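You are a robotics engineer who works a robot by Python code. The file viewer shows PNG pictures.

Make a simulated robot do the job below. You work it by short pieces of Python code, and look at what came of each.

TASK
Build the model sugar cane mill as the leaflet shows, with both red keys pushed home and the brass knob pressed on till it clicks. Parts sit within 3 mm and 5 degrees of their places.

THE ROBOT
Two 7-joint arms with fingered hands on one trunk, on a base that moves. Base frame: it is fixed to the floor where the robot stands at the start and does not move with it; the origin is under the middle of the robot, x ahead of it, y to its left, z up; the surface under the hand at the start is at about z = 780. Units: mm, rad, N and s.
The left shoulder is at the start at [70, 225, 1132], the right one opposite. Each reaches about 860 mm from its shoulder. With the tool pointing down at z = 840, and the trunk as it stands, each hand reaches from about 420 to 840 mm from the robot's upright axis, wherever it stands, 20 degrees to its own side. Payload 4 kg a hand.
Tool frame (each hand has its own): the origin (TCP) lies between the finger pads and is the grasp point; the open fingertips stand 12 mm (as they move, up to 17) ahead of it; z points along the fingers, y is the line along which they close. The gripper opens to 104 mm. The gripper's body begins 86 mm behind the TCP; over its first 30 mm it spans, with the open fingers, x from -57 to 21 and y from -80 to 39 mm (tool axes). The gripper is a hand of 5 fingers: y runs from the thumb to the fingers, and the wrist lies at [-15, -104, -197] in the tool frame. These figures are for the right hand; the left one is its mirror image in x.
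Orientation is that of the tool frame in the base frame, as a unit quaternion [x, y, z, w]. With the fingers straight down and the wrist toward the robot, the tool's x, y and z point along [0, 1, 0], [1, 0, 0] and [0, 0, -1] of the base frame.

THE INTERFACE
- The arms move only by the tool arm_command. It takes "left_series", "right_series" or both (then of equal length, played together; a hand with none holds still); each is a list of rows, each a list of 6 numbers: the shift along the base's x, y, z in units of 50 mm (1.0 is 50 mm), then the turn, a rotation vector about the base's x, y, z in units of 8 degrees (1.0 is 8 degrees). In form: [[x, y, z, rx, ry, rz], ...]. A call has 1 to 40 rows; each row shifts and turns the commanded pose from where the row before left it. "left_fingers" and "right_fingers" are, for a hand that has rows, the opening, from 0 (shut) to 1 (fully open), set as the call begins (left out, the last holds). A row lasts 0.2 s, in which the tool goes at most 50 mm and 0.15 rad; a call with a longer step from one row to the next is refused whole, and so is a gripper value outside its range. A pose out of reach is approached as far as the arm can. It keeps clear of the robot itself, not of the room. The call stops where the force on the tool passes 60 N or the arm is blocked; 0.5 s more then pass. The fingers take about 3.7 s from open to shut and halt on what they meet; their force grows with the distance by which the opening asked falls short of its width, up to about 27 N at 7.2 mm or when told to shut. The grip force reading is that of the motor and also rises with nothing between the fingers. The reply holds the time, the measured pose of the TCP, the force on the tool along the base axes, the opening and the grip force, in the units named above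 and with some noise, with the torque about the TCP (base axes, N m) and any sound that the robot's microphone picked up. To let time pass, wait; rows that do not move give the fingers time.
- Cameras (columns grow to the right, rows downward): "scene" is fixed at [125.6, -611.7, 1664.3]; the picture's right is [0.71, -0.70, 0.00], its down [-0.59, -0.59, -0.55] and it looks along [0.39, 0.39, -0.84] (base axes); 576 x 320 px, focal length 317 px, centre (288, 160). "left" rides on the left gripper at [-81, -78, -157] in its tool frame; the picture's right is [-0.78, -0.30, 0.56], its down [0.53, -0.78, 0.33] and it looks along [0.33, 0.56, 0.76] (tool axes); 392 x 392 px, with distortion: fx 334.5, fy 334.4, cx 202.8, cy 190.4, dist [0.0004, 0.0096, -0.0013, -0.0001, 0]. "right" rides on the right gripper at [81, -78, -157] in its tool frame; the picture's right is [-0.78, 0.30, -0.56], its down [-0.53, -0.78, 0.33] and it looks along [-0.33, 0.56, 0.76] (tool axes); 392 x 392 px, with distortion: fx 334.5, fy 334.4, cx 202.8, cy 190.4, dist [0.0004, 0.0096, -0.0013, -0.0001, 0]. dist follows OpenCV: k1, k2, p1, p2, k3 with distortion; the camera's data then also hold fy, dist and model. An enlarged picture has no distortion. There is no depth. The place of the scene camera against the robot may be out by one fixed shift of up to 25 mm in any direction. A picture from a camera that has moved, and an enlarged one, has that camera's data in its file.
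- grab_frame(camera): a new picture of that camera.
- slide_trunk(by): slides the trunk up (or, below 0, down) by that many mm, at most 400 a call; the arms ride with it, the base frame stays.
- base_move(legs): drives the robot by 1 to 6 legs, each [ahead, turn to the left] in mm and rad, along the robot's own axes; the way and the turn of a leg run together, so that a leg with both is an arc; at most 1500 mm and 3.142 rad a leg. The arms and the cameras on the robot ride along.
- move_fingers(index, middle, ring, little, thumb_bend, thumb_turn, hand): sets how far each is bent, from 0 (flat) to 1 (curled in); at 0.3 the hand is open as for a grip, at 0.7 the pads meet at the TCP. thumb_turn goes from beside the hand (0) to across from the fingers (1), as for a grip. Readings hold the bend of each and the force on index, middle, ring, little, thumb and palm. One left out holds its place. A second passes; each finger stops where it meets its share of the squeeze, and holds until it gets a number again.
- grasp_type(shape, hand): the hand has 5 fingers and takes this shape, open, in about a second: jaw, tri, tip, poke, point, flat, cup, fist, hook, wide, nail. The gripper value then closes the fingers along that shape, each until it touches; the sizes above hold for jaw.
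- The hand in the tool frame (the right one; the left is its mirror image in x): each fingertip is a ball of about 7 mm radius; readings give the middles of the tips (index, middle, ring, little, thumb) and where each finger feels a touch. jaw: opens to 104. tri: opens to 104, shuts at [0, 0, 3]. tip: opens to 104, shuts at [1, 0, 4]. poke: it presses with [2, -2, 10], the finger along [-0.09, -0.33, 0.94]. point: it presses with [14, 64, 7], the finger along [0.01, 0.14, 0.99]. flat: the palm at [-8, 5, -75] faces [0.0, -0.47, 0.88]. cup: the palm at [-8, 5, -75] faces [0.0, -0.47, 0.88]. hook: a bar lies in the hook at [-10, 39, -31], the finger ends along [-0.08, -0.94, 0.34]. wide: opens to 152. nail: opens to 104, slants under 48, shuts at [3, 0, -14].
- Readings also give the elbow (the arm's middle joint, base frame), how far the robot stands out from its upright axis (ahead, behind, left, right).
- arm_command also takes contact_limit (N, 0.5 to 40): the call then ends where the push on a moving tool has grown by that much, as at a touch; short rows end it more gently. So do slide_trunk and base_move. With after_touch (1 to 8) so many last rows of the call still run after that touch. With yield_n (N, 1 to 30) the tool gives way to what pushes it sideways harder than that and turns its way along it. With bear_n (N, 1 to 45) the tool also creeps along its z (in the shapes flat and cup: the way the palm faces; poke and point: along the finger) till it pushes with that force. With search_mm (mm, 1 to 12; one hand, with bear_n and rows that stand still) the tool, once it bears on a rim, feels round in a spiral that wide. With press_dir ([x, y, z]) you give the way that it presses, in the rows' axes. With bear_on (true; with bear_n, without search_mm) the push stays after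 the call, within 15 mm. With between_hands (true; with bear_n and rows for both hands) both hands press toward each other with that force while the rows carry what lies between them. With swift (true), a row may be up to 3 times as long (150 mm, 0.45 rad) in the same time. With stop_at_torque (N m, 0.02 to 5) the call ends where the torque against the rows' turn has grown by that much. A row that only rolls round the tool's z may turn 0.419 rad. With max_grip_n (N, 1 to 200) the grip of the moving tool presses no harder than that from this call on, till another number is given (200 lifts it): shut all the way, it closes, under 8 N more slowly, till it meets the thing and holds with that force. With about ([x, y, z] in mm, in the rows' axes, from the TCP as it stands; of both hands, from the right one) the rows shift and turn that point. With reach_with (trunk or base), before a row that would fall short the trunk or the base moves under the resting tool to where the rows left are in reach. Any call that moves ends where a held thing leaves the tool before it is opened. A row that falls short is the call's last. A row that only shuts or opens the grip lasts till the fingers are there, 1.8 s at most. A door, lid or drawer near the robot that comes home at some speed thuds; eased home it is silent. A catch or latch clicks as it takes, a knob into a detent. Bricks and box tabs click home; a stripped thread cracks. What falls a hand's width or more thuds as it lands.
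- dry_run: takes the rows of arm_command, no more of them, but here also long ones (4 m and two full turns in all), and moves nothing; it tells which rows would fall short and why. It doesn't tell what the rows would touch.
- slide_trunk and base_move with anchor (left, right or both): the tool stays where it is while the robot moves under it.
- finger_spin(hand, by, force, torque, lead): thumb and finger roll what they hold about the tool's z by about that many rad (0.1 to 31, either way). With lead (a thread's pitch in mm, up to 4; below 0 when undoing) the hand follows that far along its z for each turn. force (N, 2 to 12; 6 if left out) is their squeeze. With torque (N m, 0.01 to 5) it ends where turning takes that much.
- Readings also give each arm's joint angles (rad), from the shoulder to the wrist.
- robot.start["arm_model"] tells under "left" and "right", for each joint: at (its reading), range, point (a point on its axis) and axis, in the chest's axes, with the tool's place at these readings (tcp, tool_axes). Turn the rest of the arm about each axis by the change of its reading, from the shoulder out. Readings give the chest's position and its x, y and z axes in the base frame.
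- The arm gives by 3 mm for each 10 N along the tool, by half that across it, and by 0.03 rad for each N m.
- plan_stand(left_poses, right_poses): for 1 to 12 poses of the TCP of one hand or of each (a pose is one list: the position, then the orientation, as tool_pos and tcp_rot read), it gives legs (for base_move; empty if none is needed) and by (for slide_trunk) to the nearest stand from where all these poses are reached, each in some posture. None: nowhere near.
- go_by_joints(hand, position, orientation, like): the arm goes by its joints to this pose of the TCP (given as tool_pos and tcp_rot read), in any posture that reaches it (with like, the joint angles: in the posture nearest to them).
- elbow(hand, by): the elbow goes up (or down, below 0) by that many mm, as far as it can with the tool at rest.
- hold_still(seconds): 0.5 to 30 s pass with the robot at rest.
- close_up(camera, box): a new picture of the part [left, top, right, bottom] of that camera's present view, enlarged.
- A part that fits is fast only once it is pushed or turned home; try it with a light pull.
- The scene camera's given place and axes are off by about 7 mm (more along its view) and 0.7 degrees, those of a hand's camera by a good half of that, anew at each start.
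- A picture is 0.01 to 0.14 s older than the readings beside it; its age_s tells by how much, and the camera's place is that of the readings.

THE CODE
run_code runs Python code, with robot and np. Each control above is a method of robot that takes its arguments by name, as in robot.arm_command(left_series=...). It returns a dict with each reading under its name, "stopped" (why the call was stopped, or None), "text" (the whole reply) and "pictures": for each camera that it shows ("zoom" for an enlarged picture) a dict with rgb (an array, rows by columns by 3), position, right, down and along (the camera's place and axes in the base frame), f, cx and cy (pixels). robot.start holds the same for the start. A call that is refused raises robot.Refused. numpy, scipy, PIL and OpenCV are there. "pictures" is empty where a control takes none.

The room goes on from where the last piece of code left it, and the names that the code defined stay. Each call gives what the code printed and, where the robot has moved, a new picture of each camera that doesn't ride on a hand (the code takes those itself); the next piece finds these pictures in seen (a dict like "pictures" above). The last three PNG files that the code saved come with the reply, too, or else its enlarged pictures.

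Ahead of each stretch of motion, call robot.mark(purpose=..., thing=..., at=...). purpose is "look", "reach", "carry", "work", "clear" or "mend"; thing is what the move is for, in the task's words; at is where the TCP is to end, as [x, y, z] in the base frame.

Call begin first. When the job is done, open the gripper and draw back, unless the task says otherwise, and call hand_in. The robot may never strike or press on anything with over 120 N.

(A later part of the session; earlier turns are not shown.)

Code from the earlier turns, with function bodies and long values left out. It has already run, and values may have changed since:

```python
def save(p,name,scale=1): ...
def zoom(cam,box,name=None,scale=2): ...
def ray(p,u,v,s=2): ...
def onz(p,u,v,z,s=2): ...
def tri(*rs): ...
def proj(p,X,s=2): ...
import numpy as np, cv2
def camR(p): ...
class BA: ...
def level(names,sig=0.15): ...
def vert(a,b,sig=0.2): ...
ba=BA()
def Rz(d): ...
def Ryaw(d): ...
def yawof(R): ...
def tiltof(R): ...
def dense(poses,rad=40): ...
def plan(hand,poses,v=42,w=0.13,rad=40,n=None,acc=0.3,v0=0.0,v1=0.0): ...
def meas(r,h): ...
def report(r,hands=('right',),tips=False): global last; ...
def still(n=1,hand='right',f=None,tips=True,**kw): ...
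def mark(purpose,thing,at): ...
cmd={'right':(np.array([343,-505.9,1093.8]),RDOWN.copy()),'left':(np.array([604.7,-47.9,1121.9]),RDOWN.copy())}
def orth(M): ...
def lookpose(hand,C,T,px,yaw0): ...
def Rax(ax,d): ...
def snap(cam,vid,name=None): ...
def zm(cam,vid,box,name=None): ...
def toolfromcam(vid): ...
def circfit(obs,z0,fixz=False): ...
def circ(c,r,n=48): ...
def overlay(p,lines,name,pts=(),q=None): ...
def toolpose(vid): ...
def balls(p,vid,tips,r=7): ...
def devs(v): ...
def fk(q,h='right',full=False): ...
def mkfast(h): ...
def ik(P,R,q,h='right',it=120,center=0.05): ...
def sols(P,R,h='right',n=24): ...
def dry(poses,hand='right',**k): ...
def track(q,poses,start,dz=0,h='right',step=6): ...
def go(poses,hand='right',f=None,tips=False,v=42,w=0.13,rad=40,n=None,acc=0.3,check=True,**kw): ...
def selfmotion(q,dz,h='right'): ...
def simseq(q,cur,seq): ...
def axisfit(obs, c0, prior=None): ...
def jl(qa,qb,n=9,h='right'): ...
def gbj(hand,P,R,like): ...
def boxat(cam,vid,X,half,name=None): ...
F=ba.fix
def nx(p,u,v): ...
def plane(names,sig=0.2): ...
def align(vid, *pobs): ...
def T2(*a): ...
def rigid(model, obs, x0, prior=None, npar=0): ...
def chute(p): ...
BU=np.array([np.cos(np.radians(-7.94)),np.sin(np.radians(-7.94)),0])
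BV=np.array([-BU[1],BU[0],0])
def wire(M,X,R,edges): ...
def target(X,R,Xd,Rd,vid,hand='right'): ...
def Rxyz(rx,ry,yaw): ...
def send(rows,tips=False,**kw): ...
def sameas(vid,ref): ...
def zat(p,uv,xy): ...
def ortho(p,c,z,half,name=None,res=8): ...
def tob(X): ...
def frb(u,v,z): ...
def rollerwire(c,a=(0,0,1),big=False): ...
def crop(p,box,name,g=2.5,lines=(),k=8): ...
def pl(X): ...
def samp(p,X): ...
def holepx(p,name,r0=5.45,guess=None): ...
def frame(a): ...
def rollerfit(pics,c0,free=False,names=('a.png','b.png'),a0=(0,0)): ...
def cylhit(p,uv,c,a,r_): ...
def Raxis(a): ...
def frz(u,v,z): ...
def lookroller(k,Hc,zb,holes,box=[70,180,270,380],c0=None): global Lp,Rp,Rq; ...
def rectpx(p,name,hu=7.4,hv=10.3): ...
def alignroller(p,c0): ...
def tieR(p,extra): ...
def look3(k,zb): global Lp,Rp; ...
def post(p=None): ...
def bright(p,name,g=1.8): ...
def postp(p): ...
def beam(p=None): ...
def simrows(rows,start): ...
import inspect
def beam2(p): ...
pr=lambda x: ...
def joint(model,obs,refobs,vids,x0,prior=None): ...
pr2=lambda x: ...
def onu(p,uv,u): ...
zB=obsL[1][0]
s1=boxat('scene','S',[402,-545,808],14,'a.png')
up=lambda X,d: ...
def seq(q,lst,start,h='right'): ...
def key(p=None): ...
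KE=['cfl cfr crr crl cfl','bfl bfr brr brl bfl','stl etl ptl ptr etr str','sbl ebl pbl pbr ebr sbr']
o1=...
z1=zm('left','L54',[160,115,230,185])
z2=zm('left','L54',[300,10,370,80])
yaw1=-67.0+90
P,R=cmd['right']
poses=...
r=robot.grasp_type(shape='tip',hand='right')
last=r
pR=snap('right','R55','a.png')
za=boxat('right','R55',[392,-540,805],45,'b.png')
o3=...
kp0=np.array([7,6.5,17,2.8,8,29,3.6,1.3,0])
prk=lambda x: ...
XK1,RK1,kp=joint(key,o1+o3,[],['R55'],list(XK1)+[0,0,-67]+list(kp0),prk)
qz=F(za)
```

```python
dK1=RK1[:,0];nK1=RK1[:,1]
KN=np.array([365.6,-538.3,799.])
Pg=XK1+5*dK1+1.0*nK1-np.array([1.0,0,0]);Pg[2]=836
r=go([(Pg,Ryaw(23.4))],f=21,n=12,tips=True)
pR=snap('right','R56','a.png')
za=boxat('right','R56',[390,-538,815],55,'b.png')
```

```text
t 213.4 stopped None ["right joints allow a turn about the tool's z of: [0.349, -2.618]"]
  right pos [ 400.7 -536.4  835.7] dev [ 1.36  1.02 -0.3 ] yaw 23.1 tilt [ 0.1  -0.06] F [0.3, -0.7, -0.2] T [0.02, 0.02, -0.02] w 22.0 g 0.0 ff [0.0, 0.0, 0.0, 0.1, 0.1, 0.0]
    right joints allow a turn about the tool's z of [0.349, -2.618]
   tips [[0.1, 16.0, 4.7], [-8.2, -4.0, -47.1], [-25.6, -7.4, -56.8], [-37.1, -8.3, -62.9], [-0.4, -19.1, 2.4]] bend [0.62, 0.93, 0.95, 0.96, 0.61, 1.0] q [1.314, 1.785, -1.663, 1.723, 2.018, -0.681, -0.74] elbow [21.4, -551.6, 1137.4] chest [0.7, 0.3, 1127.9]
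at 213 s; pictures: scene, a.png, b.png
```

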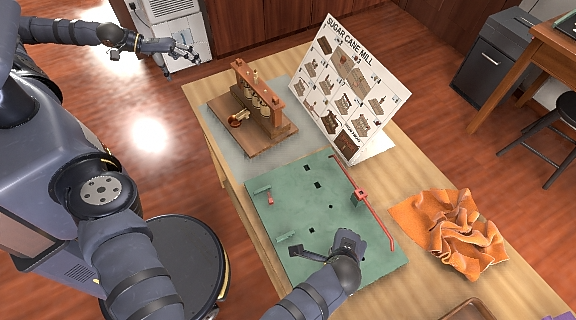

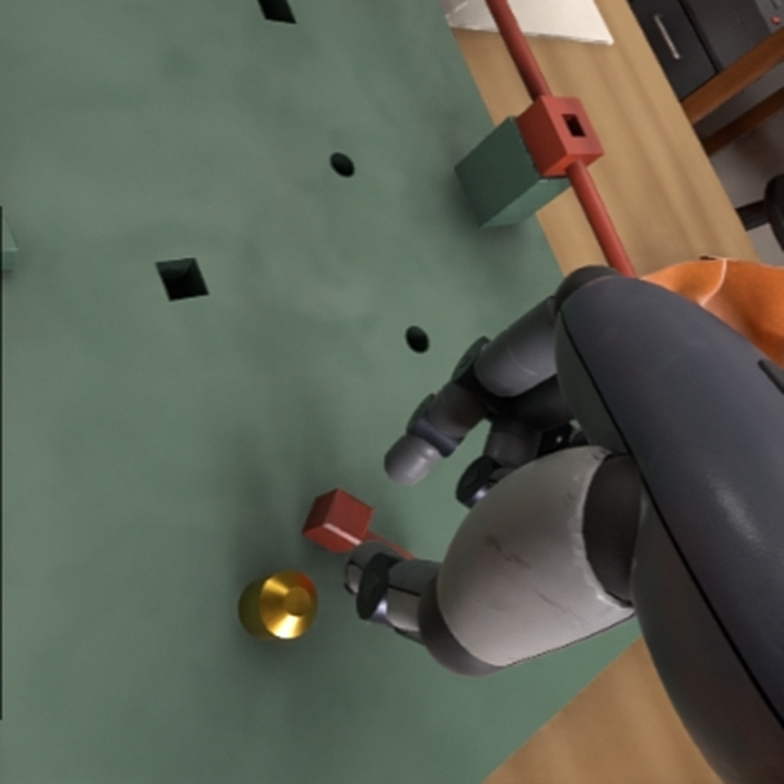

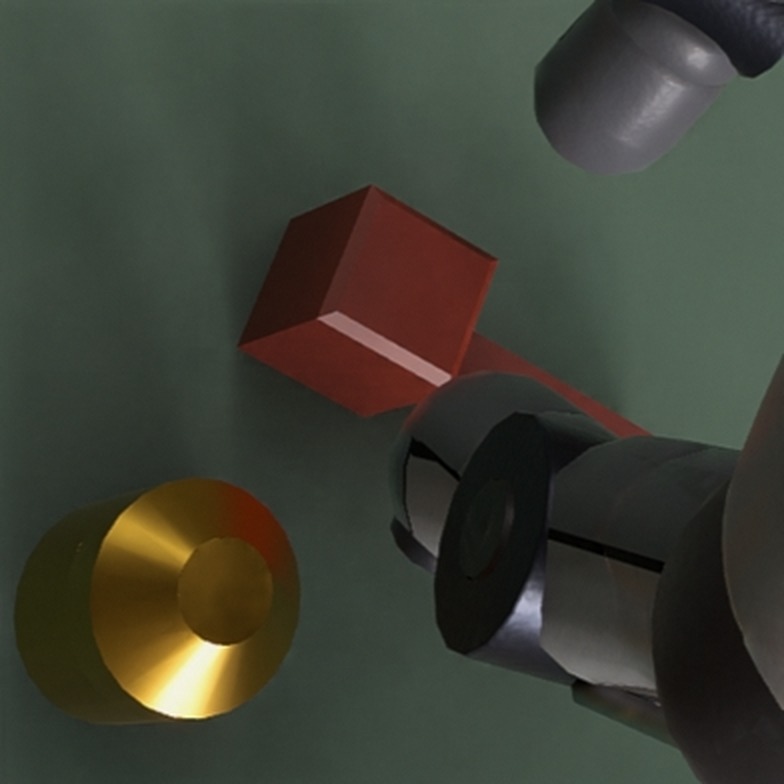

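```python
o3=[(za,{'crl':(372,184),'cfl':(499,259),'crr':(317,319),'brr':(238,346),'brl':(291,221),'bfr':(367,417),'trr':(336,311)})]
prk2=lambda x:np.r_[(x[2]-799)/.3,x[3]/.1,x[4]/.1]
X_,R_,_=rigid(key,o3,list(XK1)+[0,0,-67],prk2)
Pt,Rt=toolpose('R56');devs('R56')
tips=np.array(last['right_fingertips'])
for i in (0,4): print(i,'in key frame',R_.T@(Pt+Rt@tips[i]-X_))
print('knob in key frame',R_.T@(onz(F(za),195,598.5,814.7)-X_))
overlay(za,balls(za,'R56',tips[[0,4]]),'a.png')
```

```text
pos [ 397.6  -532.97  799.07] rx,ry,yaw [ -0.03   0.02 -66.66] par [] 
   sd [0.17 0.09 0.29 0.1  0.1  0.38] max res px 1.9
R56 cam-cmd [ 0.93  1.09 -0.29] [-2.82  2.02 -6.  ] meas-cmd [ 1.36  1.02 -0.3 ] [-1.1  -1.67 -5.29]
0 in key frame [ 4.13 17.1  31.91]
4 in key frame [  4.45 -18.    34.3 ]
knob in key frame [ -7.98 -31.55  15.62]
at 213 s; pictures: a.png
```

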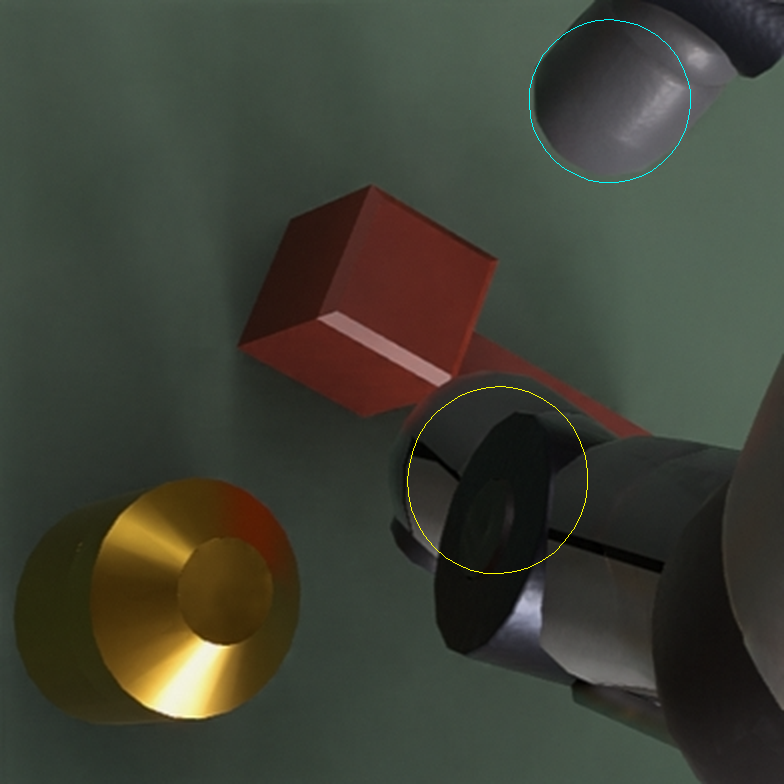

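```python
P,R=cmd['right']
P1=P-0.8*dK1+1.3*nK1;P1[2]=812.9
r=go([(P1,R)],v=5,acc=0.4,contact_limit=4,tips=True)
pR=snap('right','R57')
za=boxat('right','R57',[390,-538,810],55,'b.png')
```

```text
t 215.3 stopped None ["right joints allow a turn about the tool's z of: [0.175, -2.618]"]
  right pos [ 401.5 -535.7  814.4] dev [1.27 0.47 1.5 ] yaw 23.1 tilt [ 0.1  -0.06] F [0.7, 0.3, 0.9] T [0.02, -0.04, -0.02] w 22.1 g 0.0 ff [1.2, 0.0, 0.0, 0.0, 0.3, 0.0]
    right_touch [[2.1, 18.5, 11.9], None, None, None, None]
    right joints allow a turn about the tool's z of [0.175, -2.618]
   tips [[0.1, 16.0, 4.7], [-8.2, -4.0, -47.1], [-25.6, -7.4, -56.8], [-37.1, -8.3, -62.9], [-0.4, -19.1, 2.4]] bend [0.63, 0.93, 0.95, 0.96, 0.61, 1.0] q [1.293, 1.758, -1.714, 1.7, 2.051, -0.614, -0.785] elbow [29.5, -554.1, 1137.3] chest [0.5, 0.6, 1128.0]
at 215 s; pictures: scene, b.png
```

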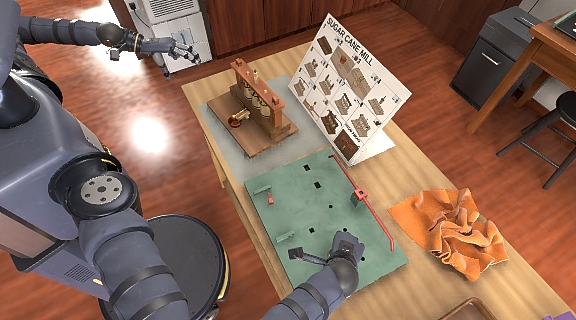

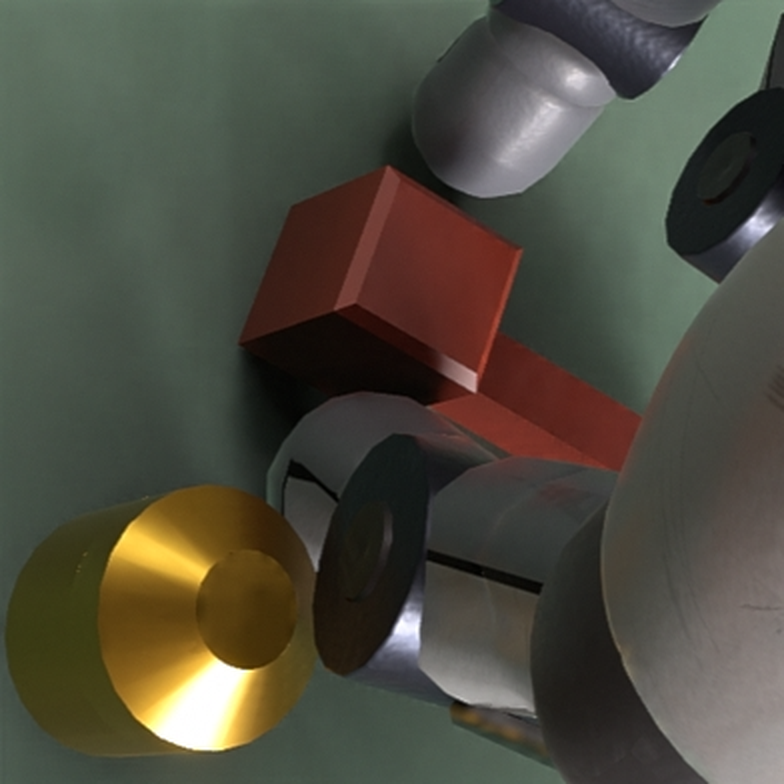

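```python
overlay(zB,balls(zB,'R51',np.array([[-0.9,-32,3.6]]),r=8),'a.png')
o3=[(za,{'crl':(389,165),'cfl':(523,250),'crr':(333,310),'brr':(238,344),'brl':(292,207),'cfr':(476,394),'trr':(356,303),'tfr':(476,373)})]
X_,R_,_=rigid(key,o3,list(XK1)+[0,0,-67],prk2)
Pt,Rt=toolpose('R57');devs('R57')
tips=np.array(last['right_fingertips'])
for i in (0,4): print(i,'in key frame',R_.T@(Pt+Rt@tips[i]-X_))
print('knob in key frame',R_.T@(onz(F(za),210,618.5,814.7)-X_))
overlay(za,balls(za,'R57',tips[[0]])+balls(za,'R57',tips[[4]],r=8),'b.png')
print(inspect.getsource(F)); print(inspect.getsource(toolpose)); print({k:v for k,v in ba.__dict__.items() if k not in('pts','dv','obs','views','V')}.keys())
```

```text
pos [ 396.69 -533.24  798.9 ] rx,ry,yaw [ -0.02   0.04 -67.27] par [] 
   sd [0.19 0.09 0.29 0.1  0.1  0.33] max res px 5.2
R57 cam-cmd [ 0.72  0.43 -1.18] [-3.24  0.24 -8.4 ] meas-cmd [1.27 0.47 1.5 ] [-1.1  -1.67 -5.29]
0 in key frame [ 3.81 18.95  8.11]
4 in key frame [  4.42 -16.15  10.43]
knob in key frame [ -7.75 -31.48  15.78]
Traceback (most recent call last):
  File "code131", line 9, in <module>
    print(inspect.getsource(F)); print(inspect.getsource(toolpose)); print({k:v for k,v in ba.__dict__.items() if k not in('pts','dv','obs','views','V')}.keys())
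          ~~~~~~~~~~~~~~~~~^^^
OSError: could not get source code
at 215 s; pictures: a.png, b.png
```

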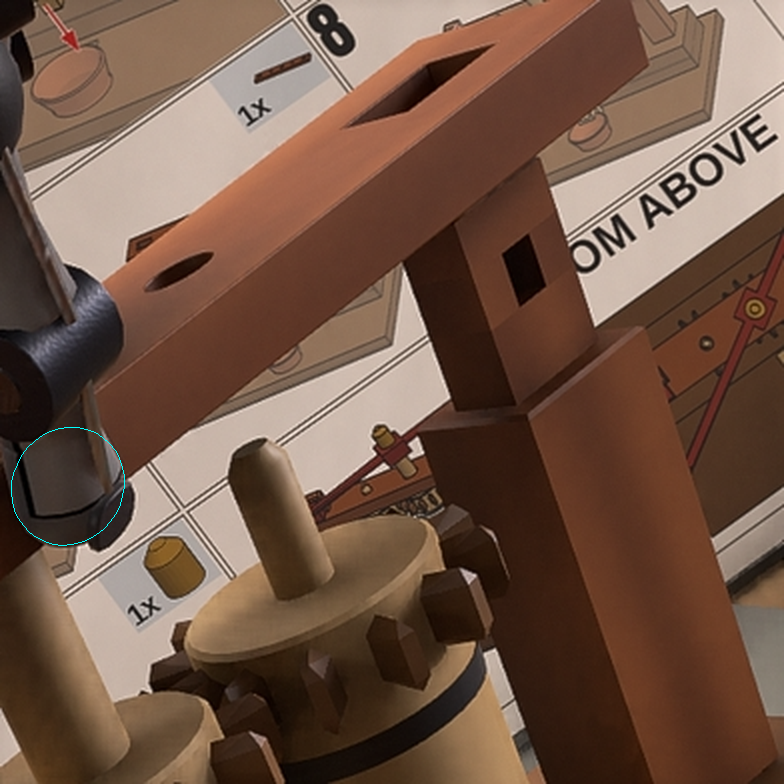

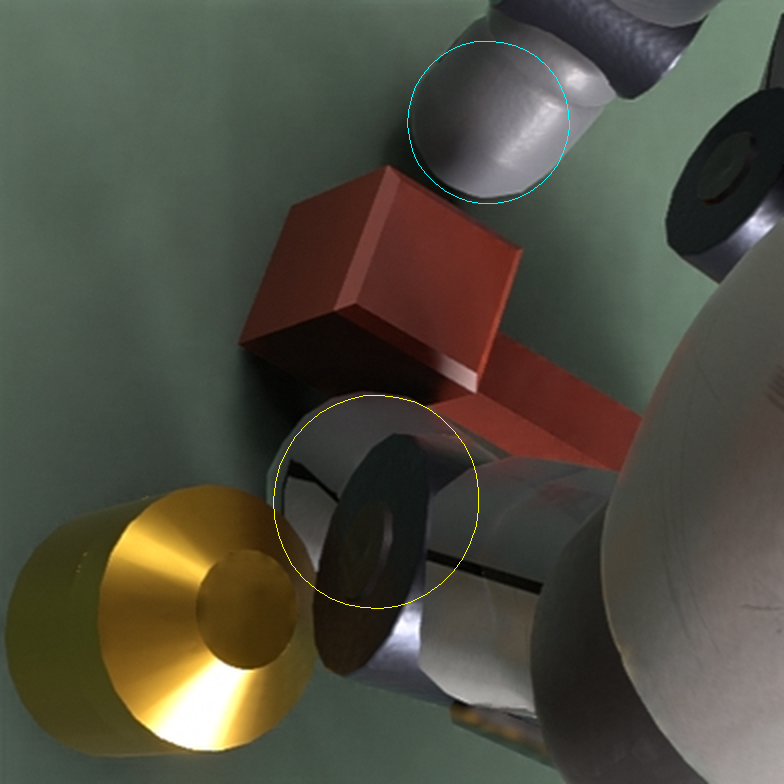

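```python
P,R=cmd['right']
P1=P-4.2*dK1-1.1*nK1+np.array([0,0,2.0])
r=go([(P1,R)],f=17.5,n=3,tips=True)
pR=snap('right','R58')
za=boxat('right','R58',[390,-538,810],55,'b.png')
```

```text
t 216.4 stopped None ["right joints allow a turn about the tool's z of: [0.175, -2.618]"]
  right pos [ 398.9 -532.4  816.1] dev [1.32 0.33 1.2 ] yaw 23.1 tilt [ 0.03 -0.16] F [-0.7, -0.1, -0.1] T [0.02, 0.02, -0.03] w 16.8 g 4.4 ff [5.1, 0.1, 0.1, 0.0, 5.1, 0.0]
    right_touch [[1.0, 6.0, 3.0], None, None, None, [-0.5, -6.2, 2.1]]
    right joints allow a turn about the tool's z of [0.175, -2.618]
   tips [[1.3, 11.5, 3.4], [-7.7, -3.5, -54.7], [-25.0, -7.5, -61.8], [-36.5, -7.6, -66.9], [0.2, -12.1, 1.7]] bend [0.68, 0.97, 0.99, 1.0, 0.64, 1.0] q [1.288, 1.768, -1.707, 1.723, 2.033, -0.613, -0.764] elbow [27.2, -550.2, 1137.0] chest [0.7, 0.3, 1127.9]
at 216 s; pictures: scene, b.png
```

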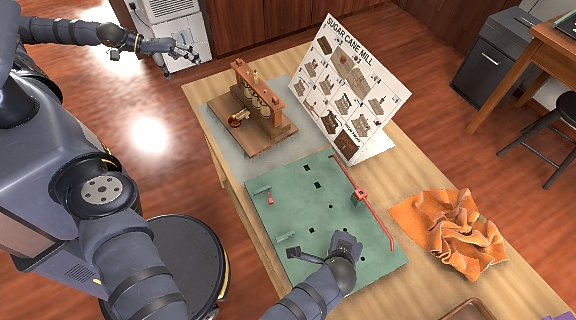

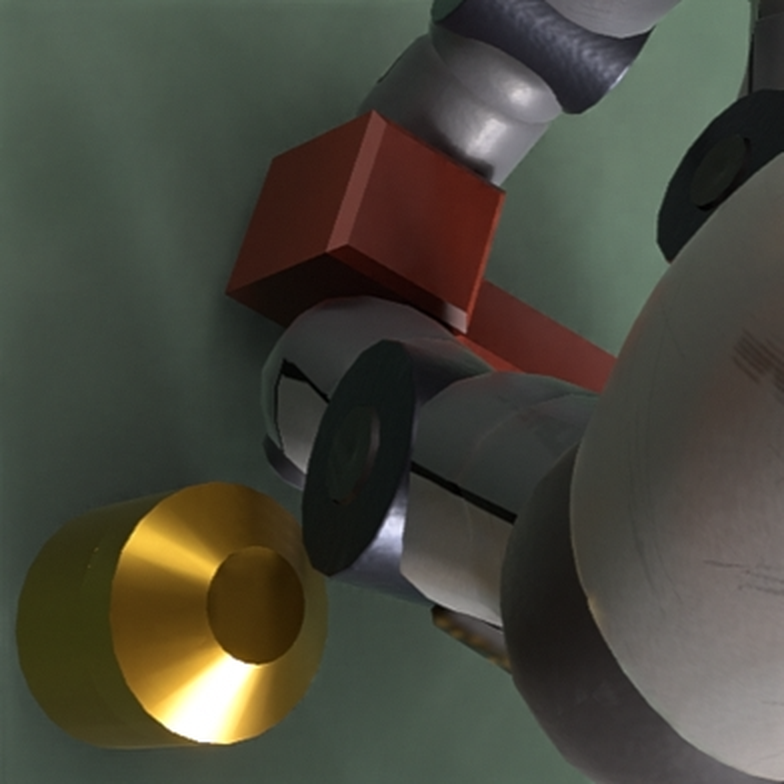

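```python
o3=[(za,{'crl':(373,109),'cfl':(506,191),'crr':(324,252),'brr':(225,293),'brl':(273,158),'cfr':(467,335),'trr':(346,244),'tfr':(468,314),'trl':(389,124)})]
X_,R_,_=rigid(key,o3,list(XK1)+[0,0,-67],lambda x:np.r_[(x[2]-799.3)/.7])
r=still(1,f=0,max_grip_n=12)
pR=snap('right','R59')
za=boxat('right','R59',[390,-538,810],55,'b.png')
```

```text
pos [ 397.24 -528.43  800.17] rx,ry,yaw [ -0.1    3.13 -66.01] par [] 
   sd [0.45 0.19 0.69 0.44 0.47 0.38] max res px 4.7
t 217.1 stopped None ["right joints allow a turn about the tool's z of: [0.175, -2.618]"]
  right pos [ 398.9 -532.6  816.1] dev [1.32 0.13 1.2 ] yaw 23.1 tilt [ 0.03 -0.16] F [0.6, -0.2, -0.5] T [0.02, -0.02, 0.01] w 14.1 g 12.3 ff [8.5, 0.1, 0.1, 0.1, 8.5, 0.1]
    right_mean force [-0.1, -0.14, 0.33]
    right_touch [[0.5, 6.5, 3.0], None, None, None, [0.0, -5.9, 1.9]]
    right joints allow a turn about the tool's z of [0.175, -2.618]
   tips [[1.3, 11.5, 3.4], [-7.9, -3.0, -57.8], [-24.9, -4.3, -64.8], [-36.5, -6.7, -69.8], [0.2, -12.1, 1.7]] bend [0.68, 1.0, 1.0, 1.0, 0.65, 1.0] q [1.29, 1.768, -1.707, 1.721, 2.035, -0.613, -0.764] elbow [27.2, -550.2, 1137.0] chest [0.7, 0.3, 1127.9]
at 217 s; pictures: scene, b.png
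```

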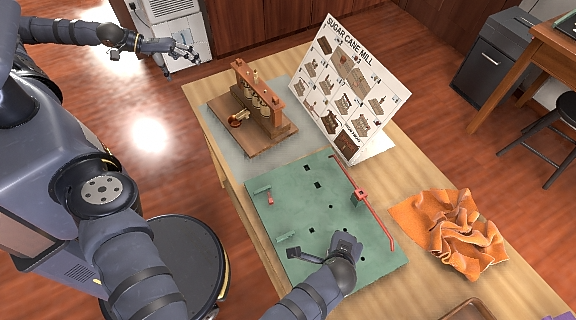

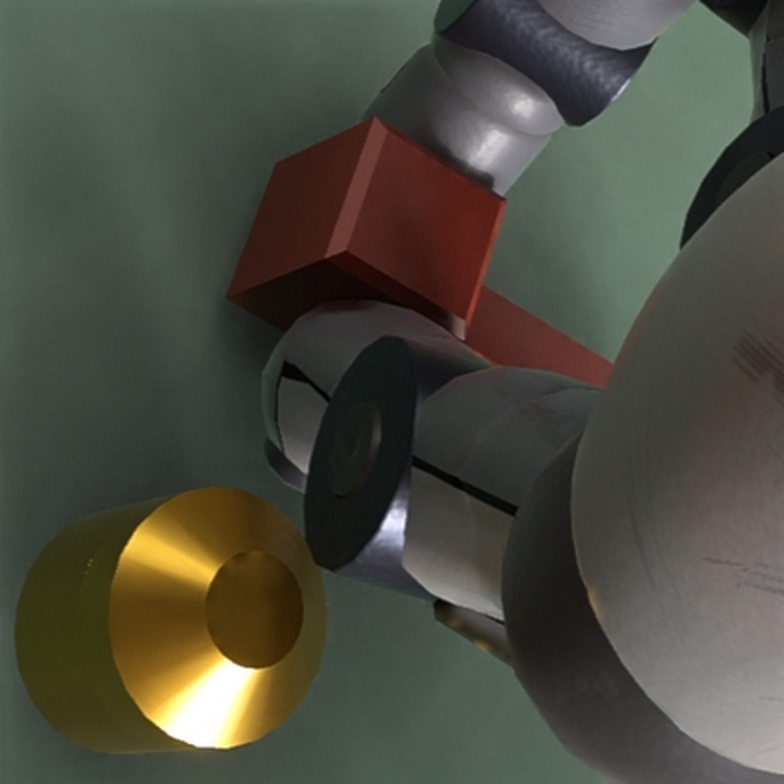

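```python
o3=[(za,{'crl':(375,116),'cfl':(506,198),'crr':(324,259),'brr':(227,298),'brl':(275,164),'cfr':(466,341),'trr':(346,250),'tfr':(467,320),'trl':(390,130),('stl','etl'):[(486,286),(610,361)]})]
X_,R_,_=rigid(key,o3,list(XK1)+[0,0,-67],lambda x:np.r_[(x[2]-799.3)/.5])
Pt,Rt=toolpose('R59');devs('R59')
tips=np.array(last['right_fingertips'])
for i in (0,4): print(i,'in key frame',R_.T@(Pt+Rt@tips[i]-X_))
print('key in tool',Rt.T@(X_-Pt)); kin=(Rt.T@(X_-Pt),Rt.T@R_); print(kin[1])
print('knob',onz(F(za),218,618,814.7))
# hover pose: tip 14 mm in front of the beam edge
def keypose(kin,u,v,z,yaw=-8):
    Rk=Rz(yaw);Rt=Rk@kin[1].T;return (frz(u,v,z)-Rt@kin[0],Rt)
hp=keypose(kin,-7-36.2-8,108,932.5);print(hp,yawof(hp[1]))
P,R=cmd['right']
poses=[(up(P,30),R),(np.array([420,-400,885.]),Ryaw(40)),(frz(-100,40,946),Ryaw(78)),(hp[0]-25*BU,hp[1]),hp]
print(track(last['right_joint angles'],poses,cmd['right'])); print(dry(poses,v=36,rad=25))
print('left tips',[tob(cmd['left'][0]+cmd['left'][1]@np.array(t)).round(0) for t in last['left_fingertips']])
print('right cam at hover',tob(hp[0]+hp[1]@np.array([81,-78,-157])))
```

```text
pos [ 397.87 -528.79  799.51] rx,ry,yaw [ -0.03   2.6  -66.2 ] par [] 
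   sd [0.29 0.14 0.45 0.43 0.37 0.28] max res px 4.7
R59 cam-cmd [ 0.23  1.21 -0.93] [-1.82  1.03 -6.53] meas-cmd [1.32 0.13 1.2 ] [-2.77 -0.57 -5.29]
0 in key frame [ 1.13  9.88 11.48]
4 in key frame [  1.88 -13.78  12.25]
key in tool [ 2.5   1.15 14.45]
[[-1.    0.01 -0.02]
 [ 0.01  1.    0.04]
 [ 0.02  0.04 -1.  ]]
knob [ 364.45 -537.91  814.7 ]
(array([572.55, 114.25, 946.94]), array([[-0.99,  0.15,  0.02],
       [ 0.15,  0.99,  0.04],
       [-0.02,  0.04, -1.  ]])) 81.24189291228669
(array([ 1.49,  0.16, -1.41,  1.23,  1.69, -1.04, -0.42]), np.float64(0.4), np.float64(0.008), array([ 398., -257., 1108.]))
24 every row is in reach
True
left tips [array([-126.,  151.,  143.]), array([-118.,  166.,  140.]), array([-183.,  224.,  157.]), array([-181.,  237.,  162.]), array([-219.,  202.,   89.])]
right cam at hover [-134.09   23.24  270.37]
at 217 s; pictures: scene
```

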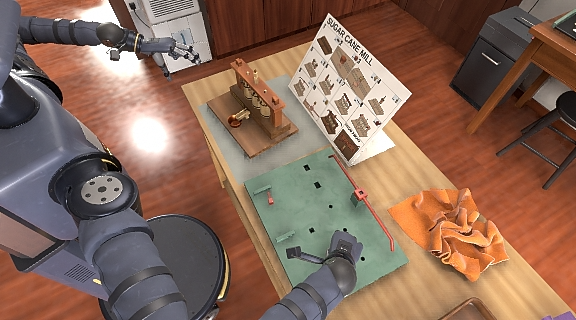

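```python
poses=[(up(P,30),R),(np.array([420,-400,885.]),Ryaw(40)),(frz(-85,-30,950),Ryaw(76)),(frz(-62,80,948),hp[1]),hp]
mark('carry','red key',frz(-12,108,943))
r=go(poses,v=36,rad=25,acc=0.2,tips=True)
pR=snap('right','R60','a.png')
pL=snap('left','L60','b.png');sameas('L60','L50')
```

```text
t 222.5 stopped None ["right joints allow a turn about the tool's z of: [2.443, -0.873]"]
  right pos [572.4 114.6 949.3] dev [-0.15  0.35  2.36] yaw 81.1 tilt [1.65 1.94] F [0.2, -1.1, -0.1] T [0.0, -0.03, -0.02] w 14.6 g 11.8 ff [9.2, 0.1, 0.0, 0.1, 9.1, 0.0]
    right_touch [[1.3, 6.1, 3.1], None, None, None, [1.6, -6.5, 2.0]]
    right joints allow a turn about the tool's z of [2.443, -0.873]
   tips [[1.3, 11.5, 3.4], [-7.7, -2.0, -57.6], [-26.0, -4.2, -65.5], [-36.7, -5.4, -69.7], [0.5, -12.6, 2.2]] bend [0.68, 1.0, 1.0, 1.0, 0.65, 1.0] q [1.529, 0.161, -1.463, 1.23, 1.737, -1.007, -0.419] elbow [400.1, -258.8, 1118.9] chest [-0.9, -0.1, 1129.5]
at 223 s; pictures: scene, a.png, b.png
```

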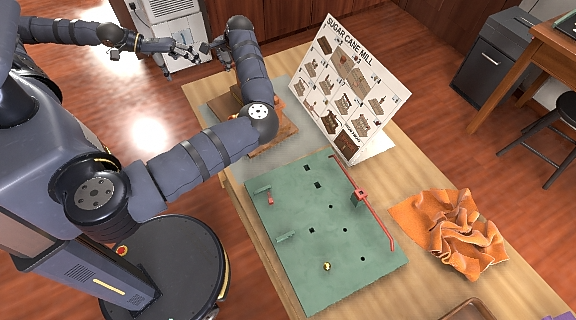

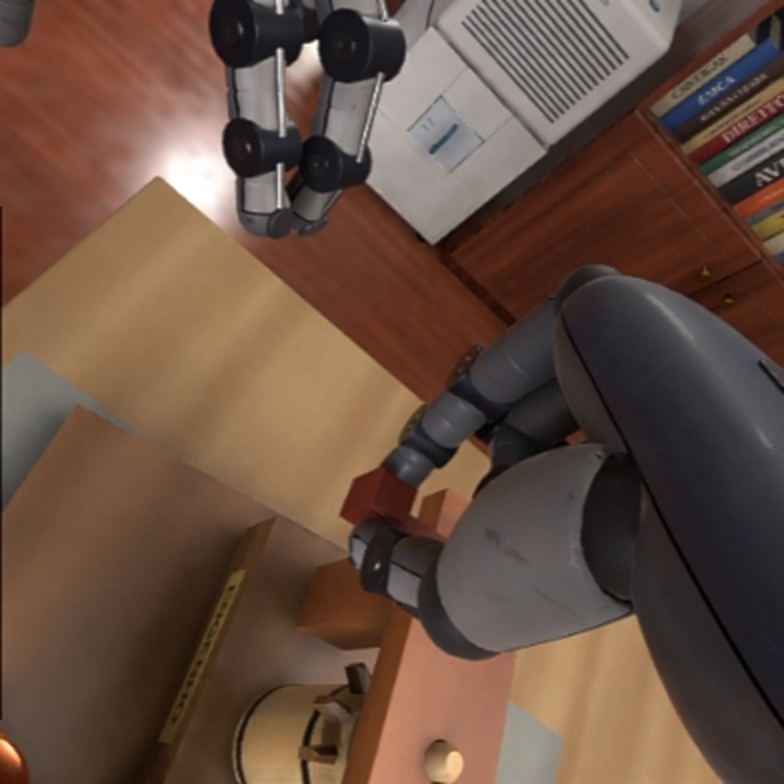

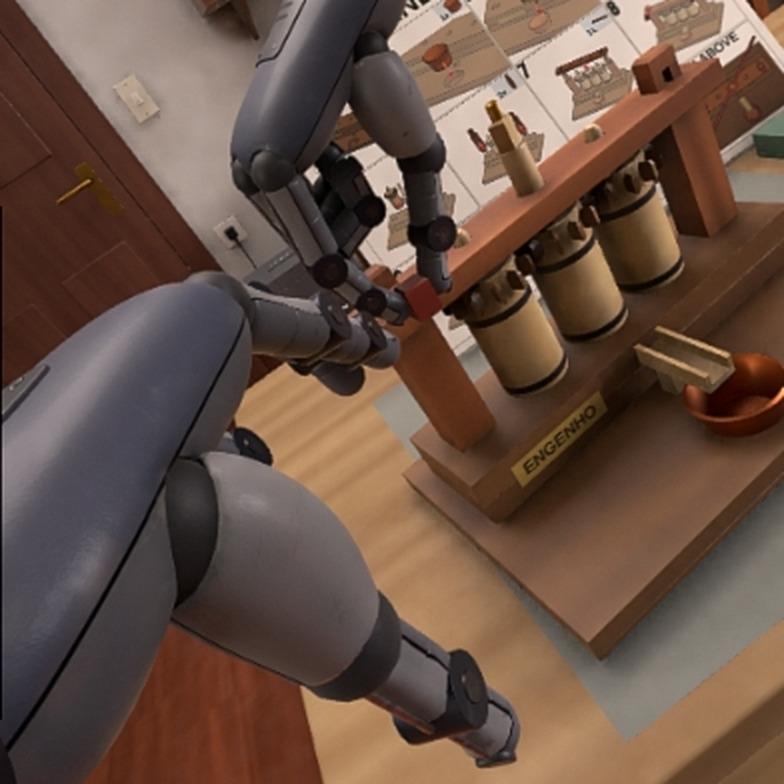

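```python
zl=zm('left','L60',[175,112,241,178]);bright(zl,'a.png',1.6)
zr=zm('right','R60',[165,220,245,300]);bright(zr,'b.png',1.6)
zr2=zm('right','R60',[30,190,232,392]);bright(zr2,'c.png',1.3)
```

```text
at 223 s; pictures: a.png, b.png, c.png
```

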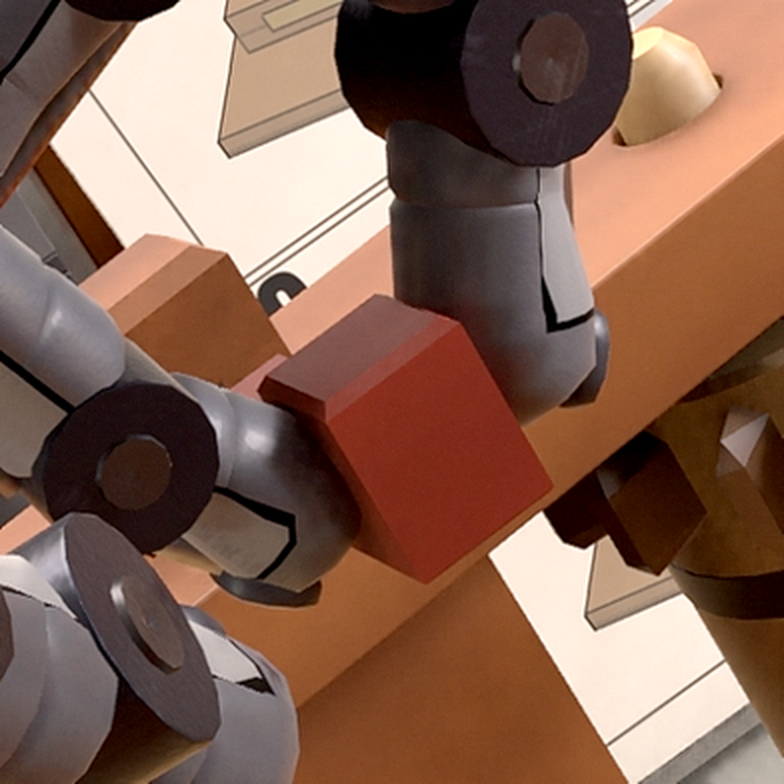

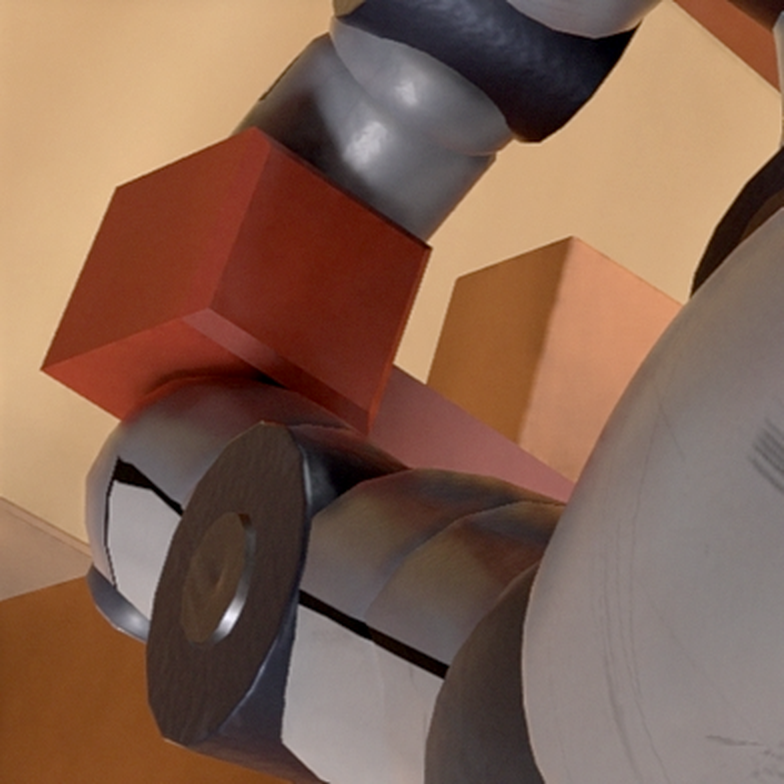

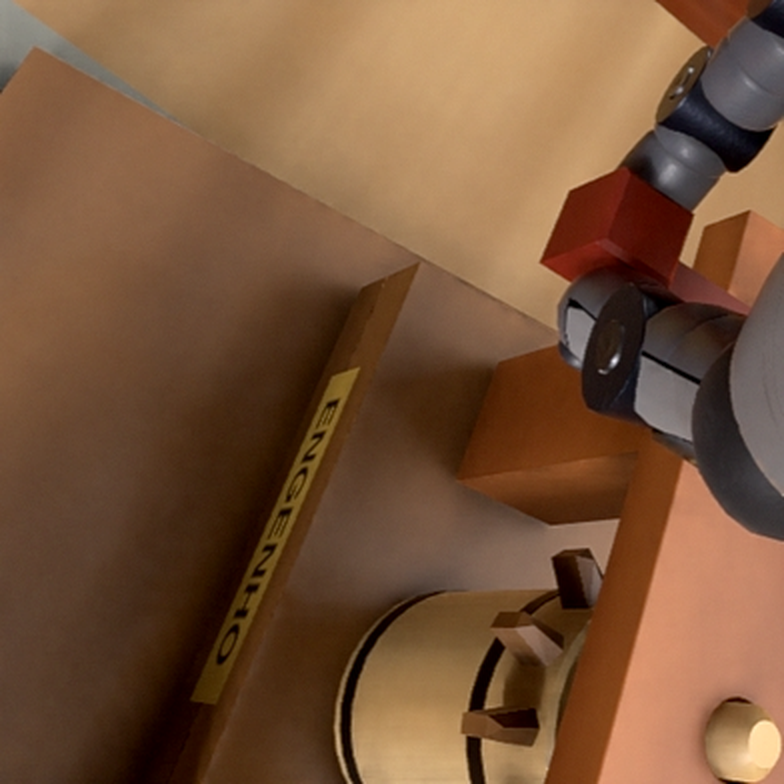

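```python
ba.pts['B_tfl']=frz(-21.9,131.9,929.0);ba.pts['B_bfl']=frz(-21.9,131.9,915.1)
# z1,z2 = L54 zooms
ba.pts['TL_cfr']=frz(*onu(z1,(384,203),-7));ba.pts['TL_cfl']=frz(*onu(z1,(217,333),-7))
HL=(onu(z1,(324,367),-7)+onu(z1,(378,326),-7))/2;print('tenon corners',tob(ba.pts['TL_cfr']),tob(ba.pts['TL_cfl']),'hole top',HL)
ba.pts['TR_cfr']=frz(*onu(z2,(403,134),-7));ba.pts['TR_cfl']=frz(*onu(z2,(269,240),-7))
HR=(onu(z2,(343,288),-7)+onu(z2,(386,253),-7))/2;print('tenon corners',tob(ba.pts['TR_cfr']),tob(ba.pts['TR_cfl']),'hole top',HR)
oL=[(zl,{'crl':(326,422),'crr':(460,320),'brr':(553,486),'brl':(425,584),'cfl':(257,393),'tfl':(267,374),'tfr':(380,294),'trl':(323,402),'trr':(440,314)})]
oR=[(zr,{'crl':(255,126),'cfl':(432,248),'crr':(181,319),'brr':(40,369),'brl':(117,187),'cfr':(370,435),'trr':(211,307),'tfr':(372,409),('stl','etl'):[(394,364),(574,483)]})]
refo=[(zl,{'TL_cfr':(228,253)}),(zr,{'B_tfl':(573,236),'B_bfl':(456,277)}),(zr2,{'tipL':(765,742),'blk_fl':(420,262),'pl_fl':(35,46),'lab_tl':(360,367),'lab_tr':(216,704)})]
Xk,Rk,_=joint(key,oL+oR,refo,['R60','L60'],list(frz(-51,108,933))+[0,0,-8])
def kinfo(Xk,Rk):
    M=Rz(8)@Rk
    print('origin',tob(Xk)[:2],Xk[2].round(2),'tip bottom',tob(Xk+Rk@[36.2,0,0])[:2],(Xk+Rk@[36.2,0,0])[2].round(2),'yaw %.2f pitch(tip up) %.2f roll(left up) %.2f'%(np.degrees(M[1,0]),np.degrees(M[2,0]),np.degrees(M[2,1])))
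kinfo(Xk,Rk)
overlay(zl,wire(key(),Xk,Rk,KE),'a.png');overlay(zr,wire(key(),Xk,Rk,KE),'b.png')
Pt,Rt=toolpose('R60');devs('R60');print(Rt.T@(Xk-Pt))
```

```text
tenon corners [ -7.    98.16 118.35] [ -7.   118.3  118.43] hole top [ -7.   108.28 938.02]
tenon corners [  -7.   -117.35  118.08] [ -7.   -97.23 118.01] hole top [  -7.   -107.34  937.71]
pos [569.3  115.41 934.41] mill [-52.38 106.93 105.64] rx,ry,yaw [  0.5    0.32 -10.31] par [] 
  sd [0.23 0.14 0.19 0.25 0.3  0.24] max res 6.7 dv [-0.97 -1.18  1.4  -1.36 -1.51  3.43 -0.42  0.16 -1.5  -2.12  0.25  6.46]
origin [-52.38 106.93] 934.41 tip bottom [-16.21 105.44] 934.15 yaw -2.31 pitch(tip up) -0.41 roll(left up) 0.44
R60 cam-cmd [ 1.39  0.74 -0.91] [-2.39 -4.12 -5.18] meas-cmd [-0.15  0.35  2.36] [-3.09 -4.09 -3.03]
[ 4.17  0.4  13.  ]
at 223 s; pictures: a.png, b.png
```

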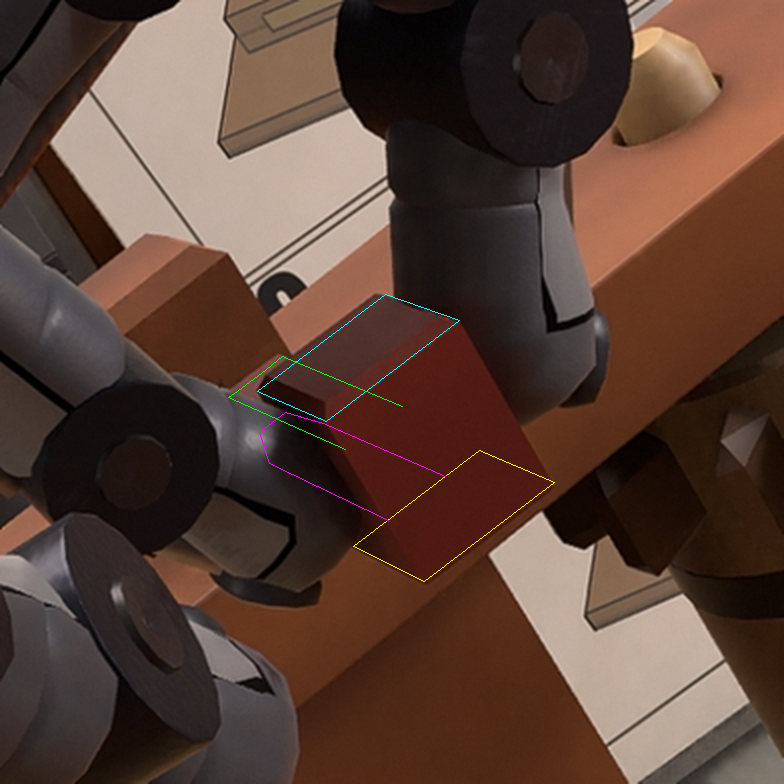

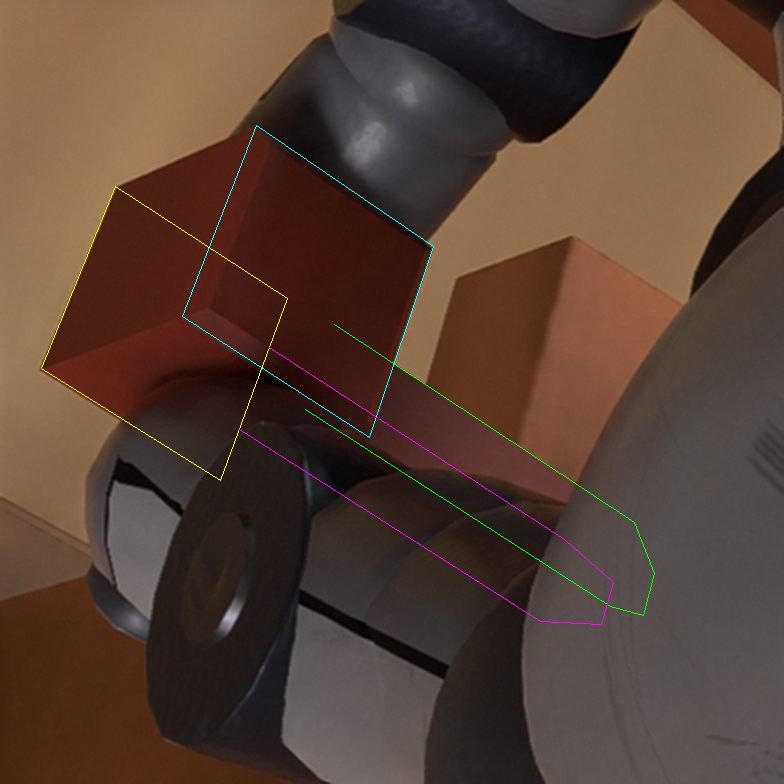

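```python
tg=target(Xk,Rk,frz(-45.2,108.25,930.1),Rz(-8),'R60');print(tg[0]-cmd['right'][0])
r=go([tg],n=4,tips=True)
pR=snap('right','R61');pL=snap('left','L61');sameas('L61','L50')
zl=zm('left','L61',[175,112,241,178]);bright(zl,'a.png',1.6)
zr=zm('right','R61',[165,220,245,300]);bright(zr,'b.png',1.6)
zr2=zm('right','R61',[30,190,232,392]);bright(zr2,'c.png',1.3)
```

```text
[ 7.27  0.57 -4.27]
t 223.8 stopped None ["right joints allow a turn about the tool's z of: [2.443, -0.698]"]
  right pos [580.7 115.8 944.1] dev [0.88 0.98 1.43] yaw 83.2 tilt [1.85 2.07] F [-0.4, -0.6, -1.0] T [0.01, -0.02, -0.02] w 14.6 g 11.8 ff [9.2, 0.0, 0.0, 0.0, 9.2, 0.1]
    right_touch [[2.9, 5.7, 3.2], None, None, None, [0.5, -7.0, 1.9]]
    right joints allow a turn about the tool's z of [2.443, -0.698]
   tips [[1.3, 11.5, 3.4], [-7.7, -2.0, -57.6], [-26.0, -4.2, -65.5], [-36.7, -5.4, -69.7], [0.5, -12.6, 2.2]] bend [0.68, 1.0, 1.0, 1.0, 0.65, 1.0] q [1.515, 0.133, -1.447, 1.162, 1.759, -1.031, -0.506] elbow [396.3, -249.7, 1113.5] chest [-1.0, -0.2, 1129.5]
at 224 s; pictures: scene, a.png, b.png, c.png
```

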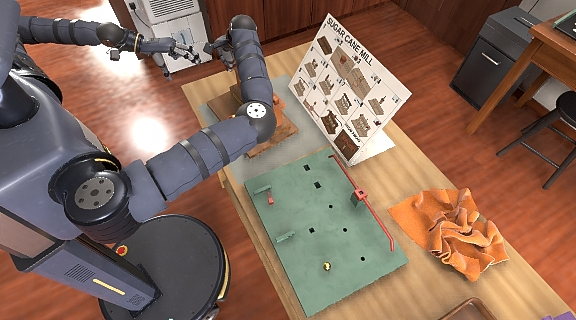

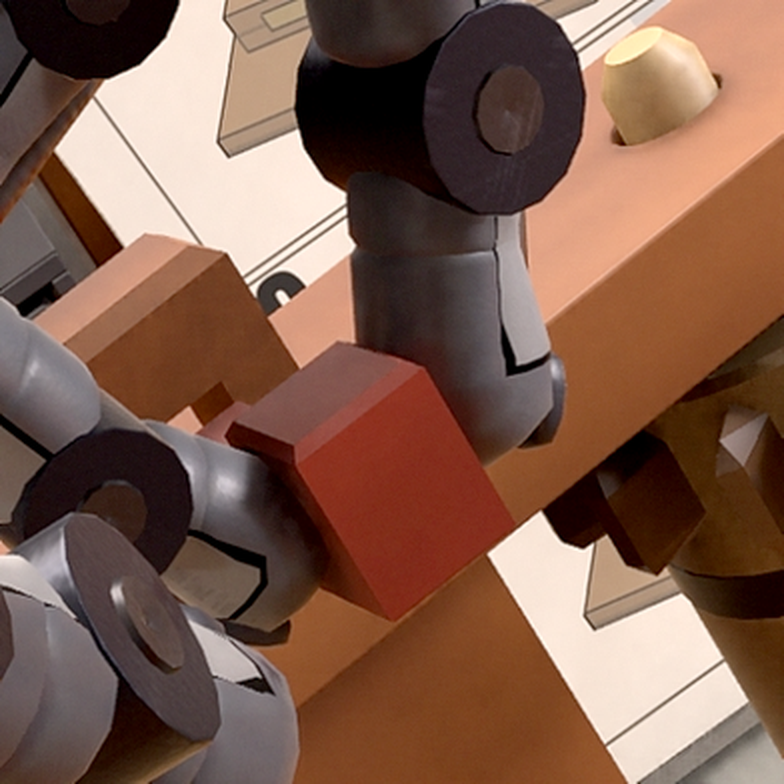

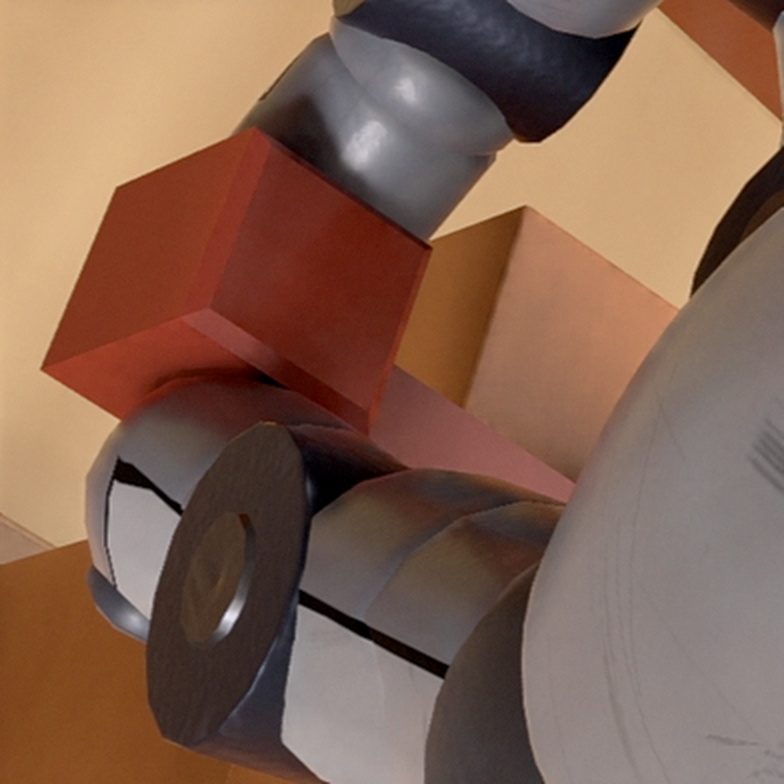

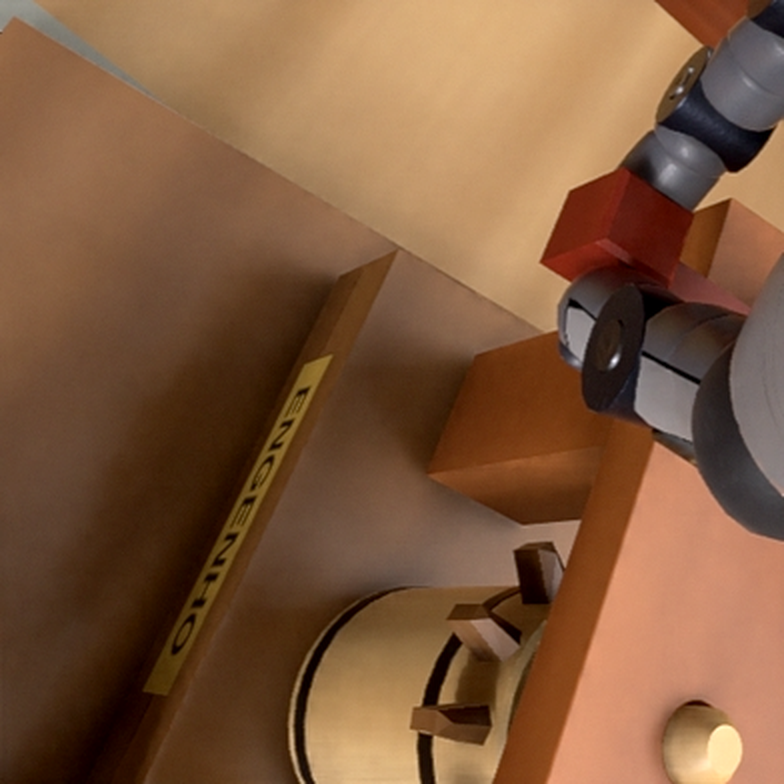

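```python
oL=[(zl,{'crl':(294,464),'crr':(425,367),'brr':(516,526),'brl':(392,621),'cfl':(225,440),'tfl':(232,421),'tfr':(340,342),'trl':(292,445),'trr':(404,361),'etr':(239,400)})]
oR=[(zr,oR[0][1])]
refo=[(zl,{'TL_cfr':(228,253),'tipL':(633,47)}),(zr,{'B_tfl':(526,205)}),(zr2,{'tipL':(725,746),'blk_fl':(399,249),'pl_fl':(15,17),'lab_tl':(333,354),'lab_tr':(167,695)})]
Xk,Rk,_=joint(key,oL+oR,refo,['R61','L61'],list(frz(-45,108,930))+[0,0,-8]);kinfo(Xk,Rk)
print('hole top right corner',onu(zl,(222,383),-7))
```

```text
pos [577.6  116.09 930.15] mill [-44.25 108.76 101.39] rx,ry,yaw [ 0.25 -0.22 -8.38] par [] 
  sd [0.22 0.14 0.19 0.24 0.22 0.19] max res 6.2 dv [-1.07 -1.6   0.48  0.06 -2.08  3.14 -0.37  1.15 -0.65 -3.59  2.31  4.23]
origin [-44.25 108.76] 930.15 tip bottom [ -8.05 108.48] 930.27 yaw -0.38 pitch(tip up) 0.18 roll(left up) 0.28
hole top right corner [ -7.   104.67 937.87]
at 224 s; pictures: none, as the robot has not moved
```

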